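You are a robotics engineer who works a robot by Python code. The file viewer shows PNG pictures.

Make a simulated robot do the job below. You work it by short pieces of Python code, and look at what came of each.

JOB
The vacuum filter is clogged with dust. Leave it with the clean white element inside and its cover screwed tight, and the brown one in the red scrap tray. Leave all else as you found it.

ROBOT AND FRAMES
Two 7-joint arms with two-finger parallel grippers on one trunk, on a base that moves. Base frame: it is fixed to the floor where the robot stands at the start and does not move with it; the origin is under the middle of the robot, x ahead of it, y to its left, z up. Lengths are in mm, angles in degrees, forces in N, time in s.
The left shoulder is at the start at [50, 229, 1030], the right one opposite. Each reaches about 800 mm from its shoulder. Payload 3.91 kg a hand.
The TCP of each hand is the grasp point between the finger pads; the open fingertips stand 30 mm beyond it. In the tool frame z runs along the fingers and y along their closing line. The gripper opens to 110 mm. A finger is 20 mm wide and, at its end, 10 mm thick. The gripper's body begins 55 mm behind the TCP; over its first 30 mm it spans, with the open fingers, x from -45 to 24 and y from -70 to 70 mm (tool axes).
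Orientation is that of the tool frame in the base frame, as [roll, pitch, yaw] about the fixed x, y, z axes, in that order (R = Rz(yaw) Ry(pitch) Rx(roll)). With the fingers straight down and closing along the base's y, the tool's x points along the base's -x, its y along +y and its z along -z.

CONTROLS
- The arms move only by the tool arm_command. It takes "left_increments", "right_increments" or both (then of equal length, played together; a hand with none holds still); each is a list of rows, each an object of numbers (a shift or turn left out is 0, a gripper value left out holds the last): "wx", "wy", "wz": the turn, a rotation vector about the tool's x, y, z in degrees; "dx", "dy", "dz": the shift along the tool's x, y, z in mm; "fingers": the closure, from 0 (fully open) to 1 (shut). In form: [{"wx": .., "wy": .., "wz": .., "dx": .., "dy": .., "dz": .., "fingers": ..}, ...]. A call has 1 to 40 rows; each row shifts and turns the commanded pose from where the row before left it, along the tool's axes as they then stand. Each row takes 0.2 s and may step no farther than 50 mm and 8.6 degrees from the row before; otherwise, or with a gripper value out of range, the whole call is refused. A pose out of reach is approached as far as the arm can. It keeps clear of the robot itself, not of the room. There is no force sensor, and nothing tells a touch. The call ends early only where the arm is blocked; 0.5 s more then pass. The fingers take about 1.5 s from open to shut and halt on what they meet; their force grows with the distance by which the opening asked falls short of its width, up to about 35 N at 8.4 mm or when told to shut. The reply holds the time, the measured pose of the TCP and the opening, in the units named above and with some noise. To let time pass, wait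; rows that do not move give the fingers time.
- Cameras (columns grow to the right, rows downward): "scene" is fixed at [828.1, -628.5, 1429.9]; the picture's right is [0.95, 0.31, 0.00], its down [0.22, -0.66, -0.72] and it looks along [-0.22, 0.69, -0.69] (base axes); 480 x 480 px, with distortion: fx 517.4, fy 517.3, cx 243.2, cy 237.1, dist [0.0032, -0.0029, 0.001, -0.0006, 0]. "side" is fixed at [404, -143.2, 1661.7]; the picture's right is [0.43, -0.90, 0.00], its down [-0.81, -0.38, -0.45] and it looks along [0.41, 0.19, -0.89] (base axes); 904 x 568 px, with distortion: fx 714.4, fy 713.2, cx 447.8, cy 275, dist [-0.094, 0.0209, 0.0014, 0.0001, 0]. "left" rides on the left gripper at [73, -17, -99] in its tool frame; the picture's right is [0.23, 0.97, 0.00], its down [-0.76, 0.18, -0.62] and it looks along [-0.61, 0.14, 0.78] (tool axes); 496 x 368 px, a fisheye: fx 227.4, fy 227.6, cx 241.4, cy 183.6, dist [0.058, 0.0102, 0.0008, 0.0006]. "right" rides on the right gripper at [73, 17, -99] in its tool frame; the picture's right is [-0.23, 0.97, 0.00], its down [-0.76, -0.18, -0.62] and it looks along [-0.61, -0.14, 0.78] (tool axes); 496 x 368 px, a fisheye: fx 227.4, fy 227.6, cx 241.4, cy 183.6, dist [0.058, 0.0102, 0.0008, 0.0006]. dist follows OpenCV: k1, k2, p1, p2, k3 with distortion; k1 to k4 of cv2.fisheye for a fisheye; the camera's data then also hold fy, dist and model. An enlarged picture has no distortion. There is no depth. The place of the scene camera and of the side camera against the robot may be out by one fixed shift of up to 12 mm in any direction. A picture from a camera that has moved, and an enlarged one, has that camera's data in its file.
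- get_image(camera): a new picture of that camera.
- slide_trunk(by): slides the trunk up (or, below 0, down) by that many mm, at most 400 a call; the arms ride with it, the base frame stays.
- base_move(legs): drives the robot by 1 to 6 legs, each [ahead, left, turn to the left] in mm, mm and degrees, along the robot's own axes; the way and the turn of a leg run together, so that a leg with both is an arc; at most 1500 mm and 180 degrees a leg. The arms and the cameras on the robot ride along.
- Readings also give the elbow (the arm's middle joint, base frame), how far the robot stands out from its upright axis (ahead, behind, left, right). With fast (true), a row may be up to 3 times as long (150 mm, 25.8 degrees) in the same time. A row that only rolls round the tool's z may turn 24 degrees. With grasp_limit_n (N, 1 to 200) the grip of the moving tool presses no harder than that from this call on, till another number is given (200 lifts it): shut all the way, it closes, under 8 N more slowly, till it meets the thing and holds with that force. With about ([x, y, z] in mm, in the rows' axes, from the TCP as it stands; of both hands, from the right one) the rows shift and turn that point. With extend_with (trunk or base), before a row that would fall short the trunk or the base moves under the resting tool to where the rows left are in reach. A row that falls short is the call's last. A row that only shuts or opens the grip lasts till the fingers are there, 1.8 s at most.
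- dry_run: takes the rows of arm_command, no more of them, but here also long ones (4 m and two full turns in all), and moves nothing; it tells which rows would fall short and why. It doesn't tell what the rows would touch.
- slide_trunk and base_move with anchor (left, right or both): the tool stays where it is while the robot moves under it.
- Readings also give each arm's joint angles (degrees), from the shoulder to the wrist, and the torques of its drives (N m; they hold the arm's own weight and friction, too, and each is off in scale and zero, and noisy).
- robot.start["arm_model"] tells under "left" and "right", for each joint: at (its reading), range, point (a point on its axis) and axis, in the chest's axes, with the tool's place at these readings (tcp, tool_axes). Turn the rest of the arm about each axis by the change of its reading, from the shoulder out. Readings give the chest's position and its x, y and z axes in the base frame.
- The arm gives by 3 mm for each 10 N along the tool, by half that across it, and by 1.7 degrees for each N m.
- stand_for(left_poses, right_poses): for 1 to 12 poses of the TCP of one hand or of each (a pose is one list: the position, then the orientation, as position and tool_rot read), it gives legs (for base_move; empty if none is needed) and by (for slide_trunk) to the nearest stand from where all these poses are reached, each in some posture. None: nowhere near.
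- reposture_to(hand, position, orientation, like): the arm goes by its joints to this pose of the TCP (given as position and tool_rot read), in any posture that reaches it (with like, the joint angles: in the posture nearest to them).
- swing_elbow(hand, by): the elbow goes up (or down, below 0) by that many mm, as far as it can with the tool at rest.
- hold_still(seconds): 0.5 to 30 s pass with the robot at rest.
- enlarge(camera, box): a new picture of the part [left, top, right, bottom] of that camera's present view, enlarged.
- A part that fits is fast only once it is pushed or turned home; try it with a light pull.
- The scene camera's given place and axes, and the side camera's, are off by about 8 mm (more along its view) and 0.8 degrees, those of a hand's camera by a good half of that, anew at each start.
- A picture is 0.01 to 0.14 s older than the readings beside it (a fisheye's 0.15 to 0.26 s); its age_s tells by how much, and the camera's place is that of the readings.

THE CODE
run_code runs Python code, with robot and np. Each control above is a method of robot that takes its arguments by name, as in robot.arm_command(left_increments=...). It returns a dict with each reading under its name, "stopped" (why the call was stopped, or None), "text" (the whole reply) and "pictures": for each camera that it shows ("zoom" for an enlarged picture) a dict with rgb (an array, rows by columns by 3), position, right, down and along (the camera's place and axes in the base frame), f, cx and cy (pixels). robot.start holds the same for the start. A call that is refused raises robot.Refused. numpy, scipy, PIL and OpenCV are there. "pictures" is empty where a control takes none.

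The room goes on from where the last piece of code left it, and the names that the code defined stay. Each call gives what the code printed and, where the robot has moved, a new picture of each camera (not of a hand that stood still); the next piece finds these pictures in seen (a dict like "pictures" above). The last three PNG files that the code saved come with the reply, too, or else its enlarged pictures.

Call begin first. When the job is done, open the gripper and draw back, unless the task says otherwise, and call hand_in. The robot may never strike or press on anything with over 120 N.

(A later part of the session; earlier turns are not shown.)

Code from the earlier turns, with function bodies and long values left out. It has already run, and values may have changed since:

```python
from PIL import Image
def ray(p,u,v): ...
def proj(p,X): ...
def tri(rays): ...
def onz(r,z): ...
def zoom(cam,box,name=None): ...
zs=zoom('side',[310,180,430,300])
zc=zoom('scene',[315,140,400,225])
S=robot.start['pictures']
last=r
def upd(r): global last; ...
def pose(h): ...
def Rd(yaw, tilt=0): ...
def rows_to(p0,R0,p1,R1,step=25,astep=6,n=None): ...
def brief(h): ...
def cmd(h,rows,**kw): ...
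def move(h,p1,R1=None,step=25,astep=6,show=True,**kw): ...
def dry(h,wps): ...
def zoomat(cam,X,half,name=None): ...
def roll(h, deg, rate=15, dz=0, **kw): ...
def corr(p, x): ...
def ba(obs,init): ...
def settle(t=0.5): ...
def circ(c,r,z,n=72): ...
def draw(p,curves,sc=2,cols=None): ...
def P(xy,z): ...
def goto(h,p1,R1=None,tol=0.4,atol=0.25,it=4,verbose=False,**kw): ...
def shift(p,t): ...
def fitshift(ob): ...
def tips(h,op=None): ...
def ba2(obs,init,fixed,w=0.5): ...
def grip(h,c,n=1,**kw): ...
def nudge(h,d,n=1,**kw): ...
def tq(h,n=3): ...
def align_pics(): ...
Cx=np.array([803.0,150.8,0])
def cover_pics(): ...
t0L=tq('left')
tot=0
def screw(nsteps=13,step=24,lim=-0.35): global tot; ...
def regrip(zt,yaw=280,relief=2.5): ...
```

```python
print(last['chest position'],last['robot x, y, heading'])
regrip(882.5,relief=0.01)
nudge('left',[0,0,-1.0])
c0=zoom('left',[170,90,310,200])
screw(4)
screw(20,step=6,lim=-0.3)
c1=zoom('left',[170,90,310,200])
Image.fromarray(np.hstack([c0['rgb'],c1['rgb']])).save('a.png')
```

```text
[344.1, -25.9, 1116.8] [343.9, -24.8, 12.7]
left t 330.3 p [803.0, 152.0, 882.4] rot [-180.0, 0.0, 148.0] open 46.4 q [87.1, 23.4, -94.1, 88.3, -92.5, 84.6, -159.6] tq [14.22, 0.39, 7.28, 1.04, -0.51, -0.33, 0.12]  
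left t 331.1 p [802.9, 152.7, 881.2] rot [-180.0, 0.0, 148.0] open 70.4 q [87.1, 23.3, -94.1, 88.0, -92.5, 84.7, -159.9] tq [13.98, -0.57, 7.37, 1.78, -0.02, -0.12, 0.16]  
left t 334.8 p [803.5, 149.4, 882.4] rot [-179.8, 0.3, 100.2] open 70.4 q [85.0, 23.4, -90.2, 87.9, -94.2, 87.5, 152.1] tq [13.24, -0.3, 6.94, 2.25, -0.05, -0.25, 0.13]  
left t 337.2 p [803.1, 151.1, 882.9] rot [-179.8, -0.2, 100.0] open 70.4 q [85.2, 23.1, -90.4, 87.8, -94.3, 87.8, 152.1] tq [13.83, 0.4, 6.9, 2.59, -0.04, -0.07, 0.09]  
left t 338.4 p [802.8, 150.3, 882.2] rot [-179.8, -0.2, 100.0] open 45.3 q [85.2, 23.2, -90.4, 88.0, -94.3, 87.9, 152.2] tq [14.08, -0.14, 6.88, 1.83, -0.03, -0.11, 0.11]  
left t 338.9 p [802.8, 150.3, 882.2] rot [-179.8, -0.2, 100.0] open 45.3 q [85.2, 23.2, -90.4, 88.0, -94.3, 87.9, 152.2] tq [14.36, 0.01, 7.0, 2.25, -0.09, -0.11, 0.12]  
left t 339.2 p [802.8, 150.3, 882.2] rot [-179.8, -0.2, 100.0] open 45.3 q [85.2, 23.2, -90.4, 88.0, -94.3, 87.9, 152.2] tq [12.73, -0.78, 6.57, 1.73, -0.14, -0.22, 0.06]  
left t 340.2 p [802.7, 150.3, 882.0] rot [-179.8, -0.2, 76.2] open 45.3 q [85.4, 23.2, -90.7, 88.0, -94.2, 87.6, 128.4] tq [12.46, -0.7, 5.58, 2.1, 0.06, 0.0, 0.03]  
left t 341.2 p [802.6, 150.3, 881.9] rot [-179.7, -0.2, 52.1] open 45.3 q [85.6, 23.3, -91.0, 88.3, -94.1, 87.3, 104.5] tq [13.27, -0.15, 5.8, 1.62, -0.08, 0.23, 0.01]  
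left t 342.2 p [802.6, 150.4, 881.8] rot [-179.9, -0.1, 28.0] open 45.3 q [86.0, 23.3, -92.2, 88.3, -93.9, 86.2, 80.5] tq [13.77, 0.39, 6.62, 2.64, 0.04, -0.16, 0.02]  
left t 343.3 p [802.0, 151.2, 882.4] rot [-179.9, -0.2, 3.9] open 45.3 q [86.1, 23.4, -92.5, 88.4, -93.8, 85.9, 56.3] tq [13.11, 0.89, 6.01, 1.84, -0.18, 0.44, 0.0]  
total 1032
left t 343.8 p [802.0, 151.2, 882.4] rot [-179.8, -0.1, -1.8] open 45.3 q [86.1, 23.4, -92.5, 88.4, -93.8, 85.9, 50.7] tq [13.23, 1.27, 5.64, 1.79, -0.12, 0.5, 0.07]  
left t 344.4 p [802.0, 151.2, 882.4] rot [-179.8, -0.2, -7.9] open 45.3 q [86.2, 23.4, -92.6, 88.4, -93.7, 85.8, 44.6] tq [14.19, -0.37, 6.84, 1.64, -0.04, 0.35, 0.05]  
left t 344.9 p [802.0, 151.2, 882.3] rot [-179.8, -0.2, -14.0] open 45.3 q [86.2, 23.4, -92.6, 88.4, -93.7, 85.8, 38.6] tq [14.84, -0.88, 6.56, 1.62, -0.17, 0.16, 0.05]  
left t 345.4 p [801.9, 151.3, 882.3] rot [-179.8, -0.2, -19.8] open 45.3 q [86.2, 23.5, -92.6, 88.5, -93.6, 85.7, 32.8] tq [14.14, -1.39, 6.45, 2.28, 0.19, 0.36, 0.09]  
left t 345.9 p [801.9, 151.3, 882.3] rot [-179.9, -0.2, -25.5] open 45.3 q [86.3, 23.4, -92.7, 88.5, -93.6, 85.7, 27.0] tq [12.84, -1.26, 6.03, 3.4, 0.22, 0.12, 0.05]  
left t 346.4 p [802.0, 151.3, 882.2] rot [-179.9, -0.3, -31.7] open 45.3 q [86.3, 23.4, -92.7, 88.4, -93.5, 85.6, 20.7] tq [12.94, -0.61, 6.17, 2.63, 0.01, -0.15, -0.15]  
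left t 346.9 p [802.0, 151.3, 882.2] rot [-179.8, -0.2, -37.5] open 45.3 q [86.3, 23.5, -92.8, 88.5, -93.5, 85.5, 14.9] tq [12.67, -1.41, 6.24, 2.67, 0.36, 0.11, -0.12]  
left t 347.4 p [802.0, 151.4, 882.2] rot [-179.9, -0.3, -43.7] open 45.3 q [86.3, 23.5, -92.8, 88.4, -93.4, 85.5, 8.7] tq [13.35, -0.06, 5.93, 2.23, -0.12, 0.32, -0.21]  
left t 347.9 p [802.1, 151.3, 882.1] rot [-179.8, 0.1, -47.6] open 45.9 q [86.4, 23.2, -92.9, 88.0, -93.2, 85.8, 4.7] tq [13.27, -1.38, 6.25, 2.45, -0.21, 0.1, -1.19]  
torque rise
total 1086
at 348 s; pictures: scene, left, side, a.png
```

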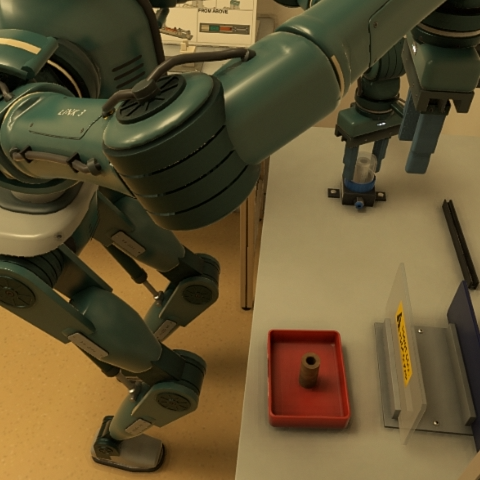

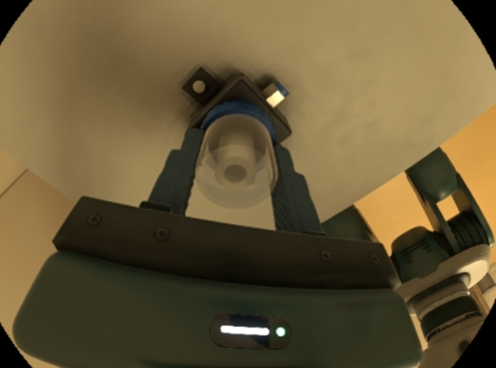

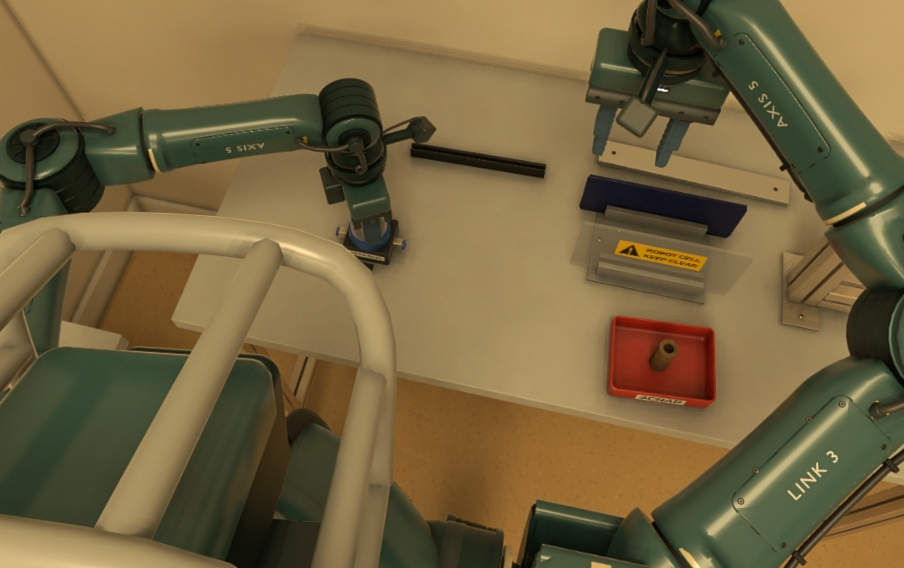

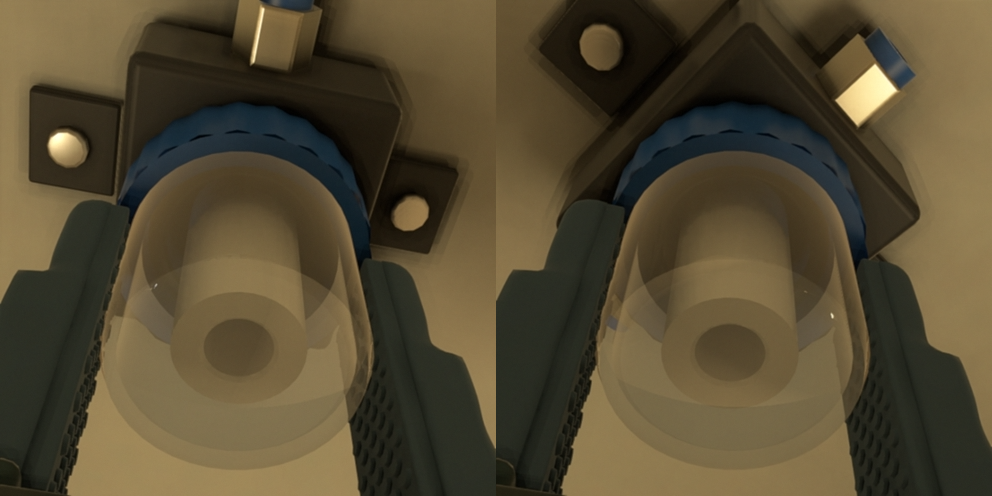

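```python
s0=zoom('scene',[335,165,385,205]); 
roll('left',-3,rate=3); settle(); brief('left')
roll('left',-3,rate=3); settle(); brief('left')
s1=zoom('scene',[335,165,385,205]); c2=zoom('left',[170,90,310,200])
Image.fromarray(np.hstack([s0['rgb'],s1['rgb']])).save('a.png')
Image.fromarray(np.hstack([c1['rgb'],c2['rgb']])).save('b.png')
```

```text
left t 348.4 p [802.1, 151.3, 882.0] rot [180.0, 0.3, -50.9] open 46.3 q [86.4, 23.2, -92.9, 88.0, -93.2, 85.8, 1.3] tq [13.41, -0.73, 6.25, 3.16, -0.2, -0.09, -1.02]  
left t 348.9 p [802.1, 151.4, 882.0] rot [180.0, 0.3, -51.0] open 46.1 q [86.4, 23.2, -93.0, 88.0, -93.2, 85.8, 1.2] tq [13.39, -1.01, 6.34, 2.87, -0.25, -0.07, -1.01]  
left t 349.3 p [802.0, 151.4, 881.9] rot [-180.0, 0.3, -53.8] open 46.7 q [86.4, 23.2, -93.0, 88.0, -93.2, 85.8, -1.6] tq [13.25, -0.73, 6.3, 2.94, -0.12, -0.14, -0.93]  
left t 349.8 p [802.0, 151.5, 881.9] rot [-180.0, 0.4, -54.0] open 46.2 q [86.4, 23.2, -93.0, 88.0, -93.2, 85.8, -1.8] tq [13.16, -0.79, 6.29, 2.56, -0.13, -0.08, -0.91]
at 350 s; pictures: scene, left, side, a.png, b.png
```

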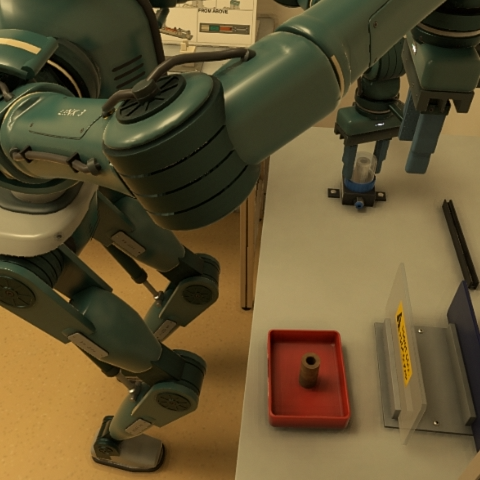

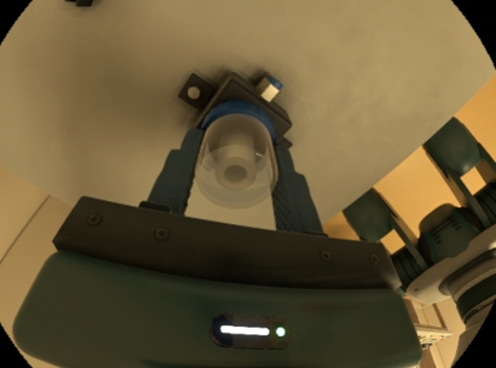

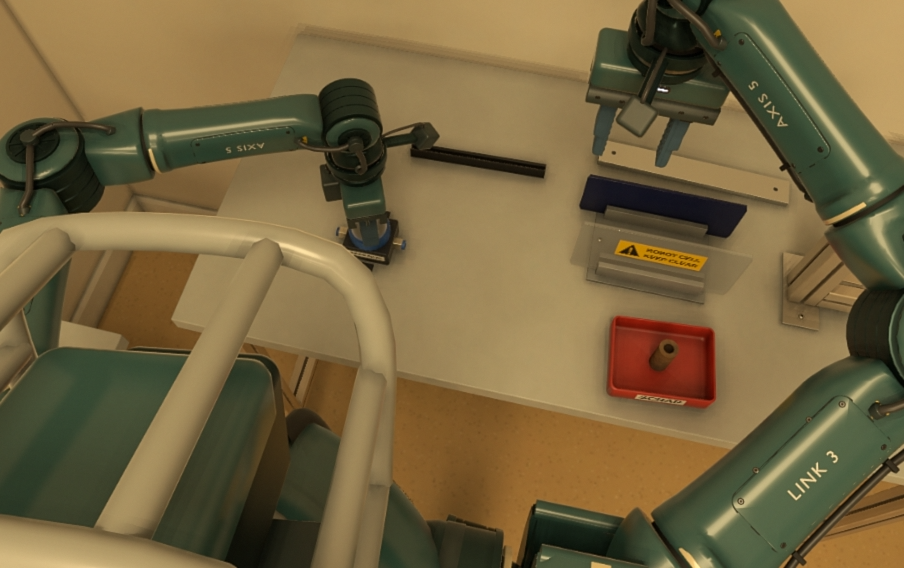

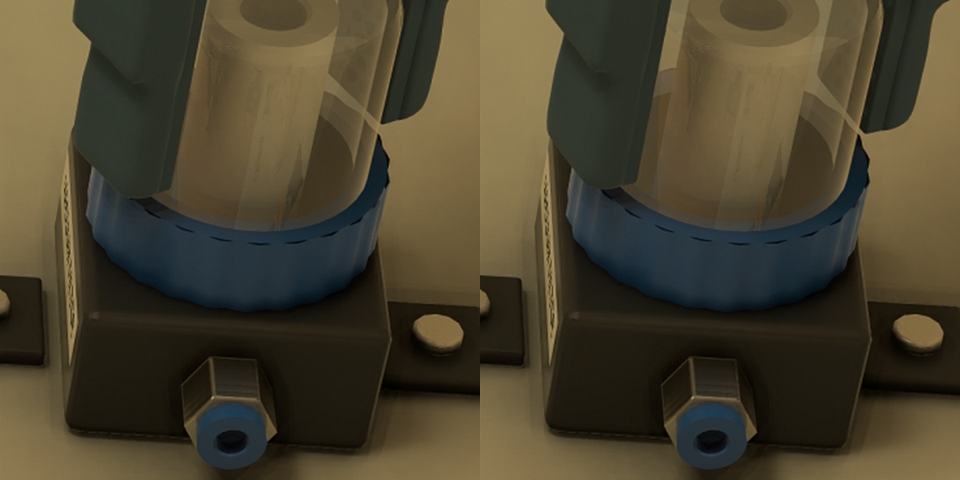

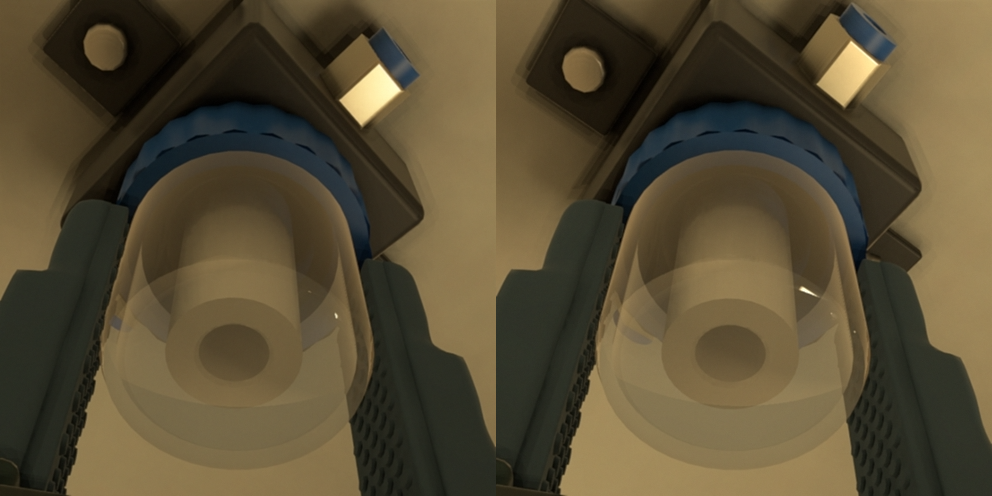

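```python
grip('left',0.3); settle()
nudge('left',[0,0,90],n=7)
grip('left',0.0,grasp_limit_n=200)
move('left',[740,300,1050],Rd(60),step=25)
move('left',[740,300,1050],Rd(12.7),step=25)
grip('right',0.0,grasp_limit_n=200)
move('right',[860,-150,1170],Rd(12.7))
settle(2)
z=zoom('scene',[315,140,400,225]); z2=zoom('side',[310,180,430,300])
Image.fromarray(np.hstack([z['rgb'],zc['rgb']])).save('a.png')
Image.fromarray(np.hstack([z2['rgb'][:,250:680],zs['rgb'][:,250:680]])).save('b.png')
s=robot.get_image(camera='side')['pictures']['side']['rgb']
Image.fromarray(np.vstack([s[120:450,300:904],S['side']['rgb'][120:450,300:904]])).save('c.png')
```

```text
left t 350.6 p [802.6, 150.7, 881.2] rot [-180.0, 0.3, -56.0] open 77.4 q [86.4, 23.2, -93.0, 88.1, -93.2, 85.8, -3.7] tq [14.86, -0.14, 7.66, 1.91, -0.03, -0.19, 0.05]  
left t 352.9 p [803.5, 149.7, 973.4] rot [-180.0, 0.2, -56.0] open 77.4 q [93.7, 23.3, -88.2, 88.2, -86.7, 93.6, -3.7] tq [14.12, -0.59, 7.22, 1.54, 0.01, -0.1, 0.15]  
left t 353.6 p [804.1, 149.6, 971.4] rot [-180.0, 0.2, -56.0] open 110.0 q [93.6, 23.3, -88.2, 88.2, -86.8, 93.5, -3.7] tq [13.94, 0.41, 7.07, 1.35, -0.05, -0.19, 0.08]  
left t 356.2 p [735.0, 300.9, 1052.0] rot [179.9, 0.0, -120.2] open 110.0 q [98.6, 49.3, -80.0, 100.5, -81.2, 105.2, -80.2] tq [11.4, -1.37, 6.79, 0.41, 0.08, -0.1, 0.11]  
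left t 358.2 p [742.7, 300.8, 1048.1] rot [-180.0, 0.0, -167.4] open 110.0 q [96.5, 48.1, -78.4, 99.1, -82.9, 105.4, -127.7] tq [11.83, -1.04, 6.73, 0.98, -0.03, -0.12, 0.09]  
right t 359.3 p [860.7, -131.2, 1127.8] rot [-179.8, -0.3, -167.7] open 109.9 q [115.4, 40.7, -92.3, 86.4, -71.1, 105.5, -131.8] tq [14.3, -1.5, 4.23, -0.7, -0.02, 0.21, -0.04]  
right t 360.2 p [860.1, -149.3, 1169.6] rot [179.9, 0.2, -167.1] open 109.9 q [124.6, 40.6, -98.8, 82.1, -65.7, 107.1, -137.0] tq [13.57, -3.81, 3.76, -1.1, 0.06, 0.33, -0.1]
at 362 s; pictures: scene, right, left, side, a.png, b.png, c.png
```

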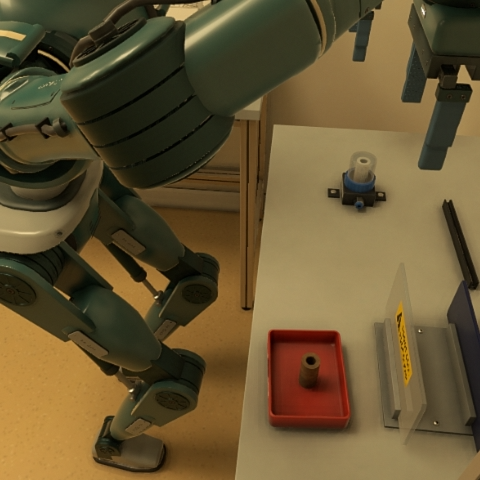

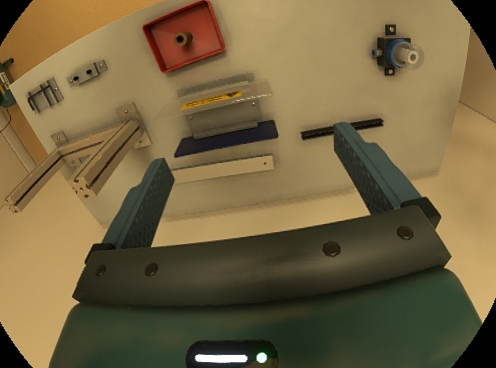

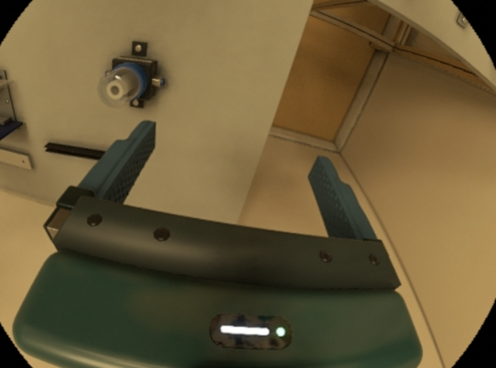

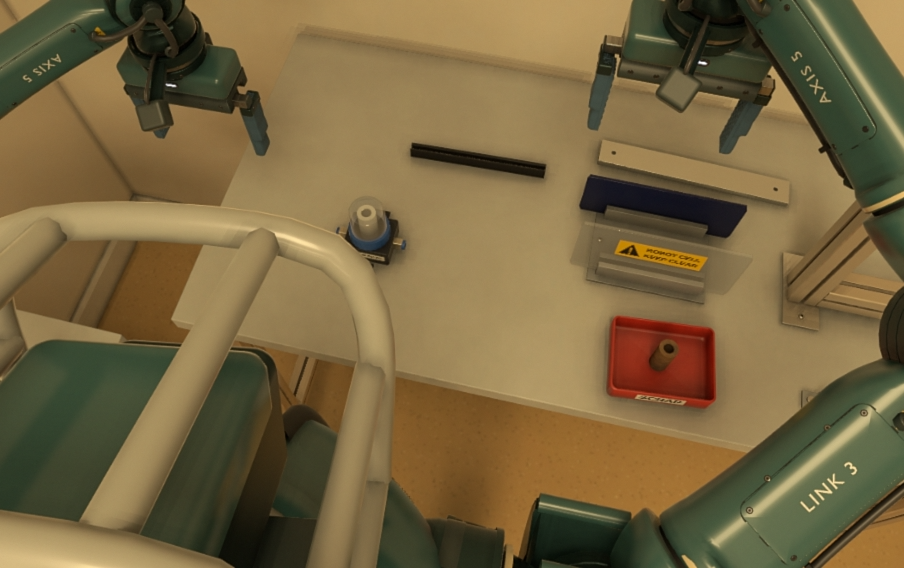

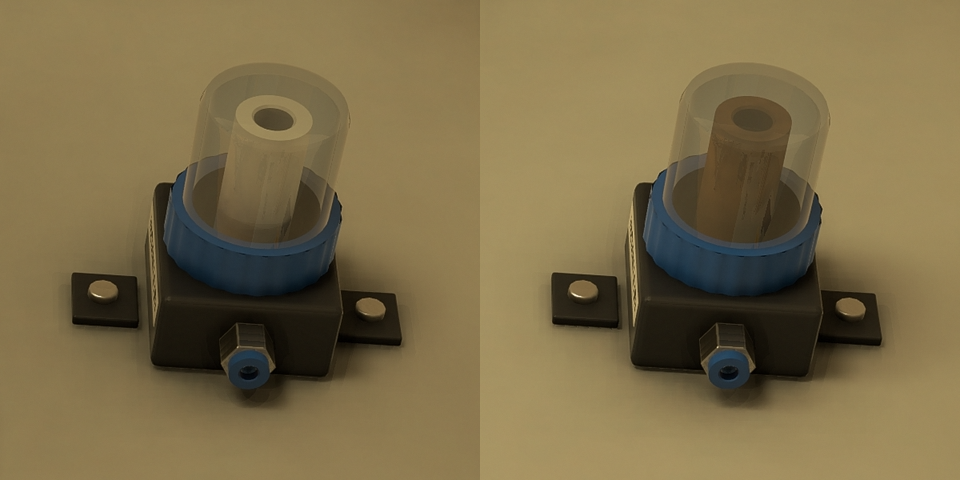

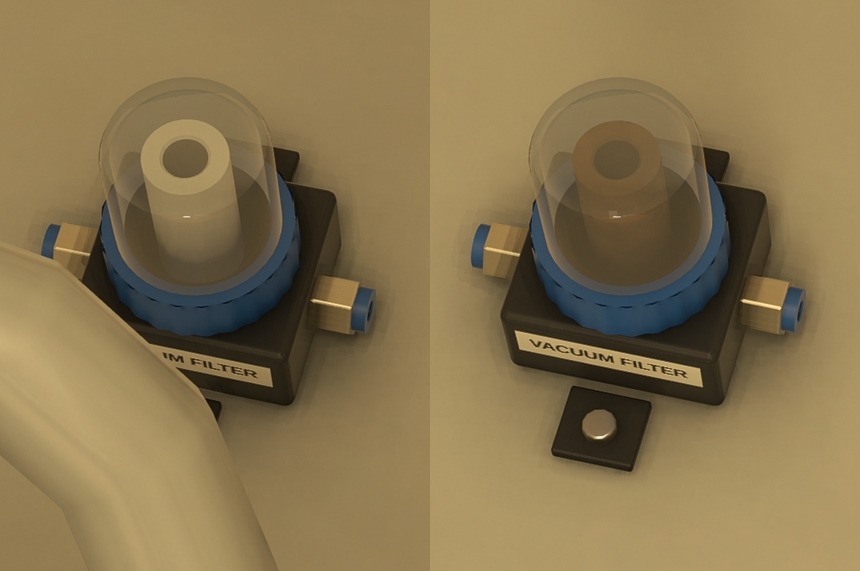

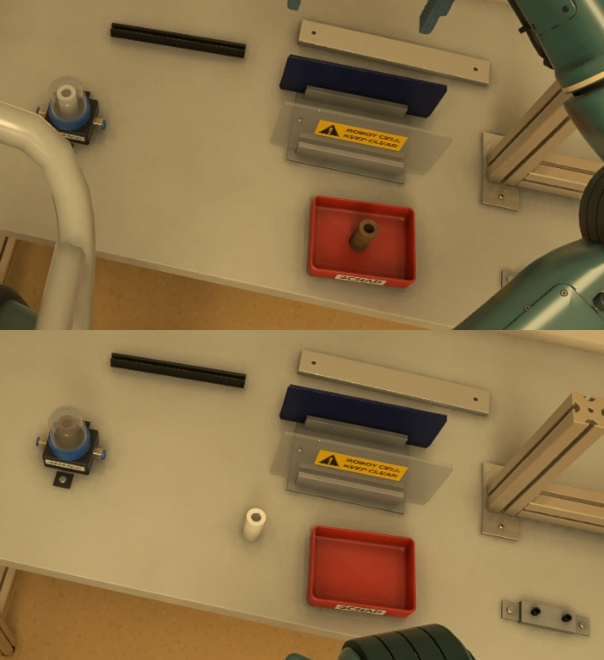

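Request:
hand_in()

```text
Handed in.
```

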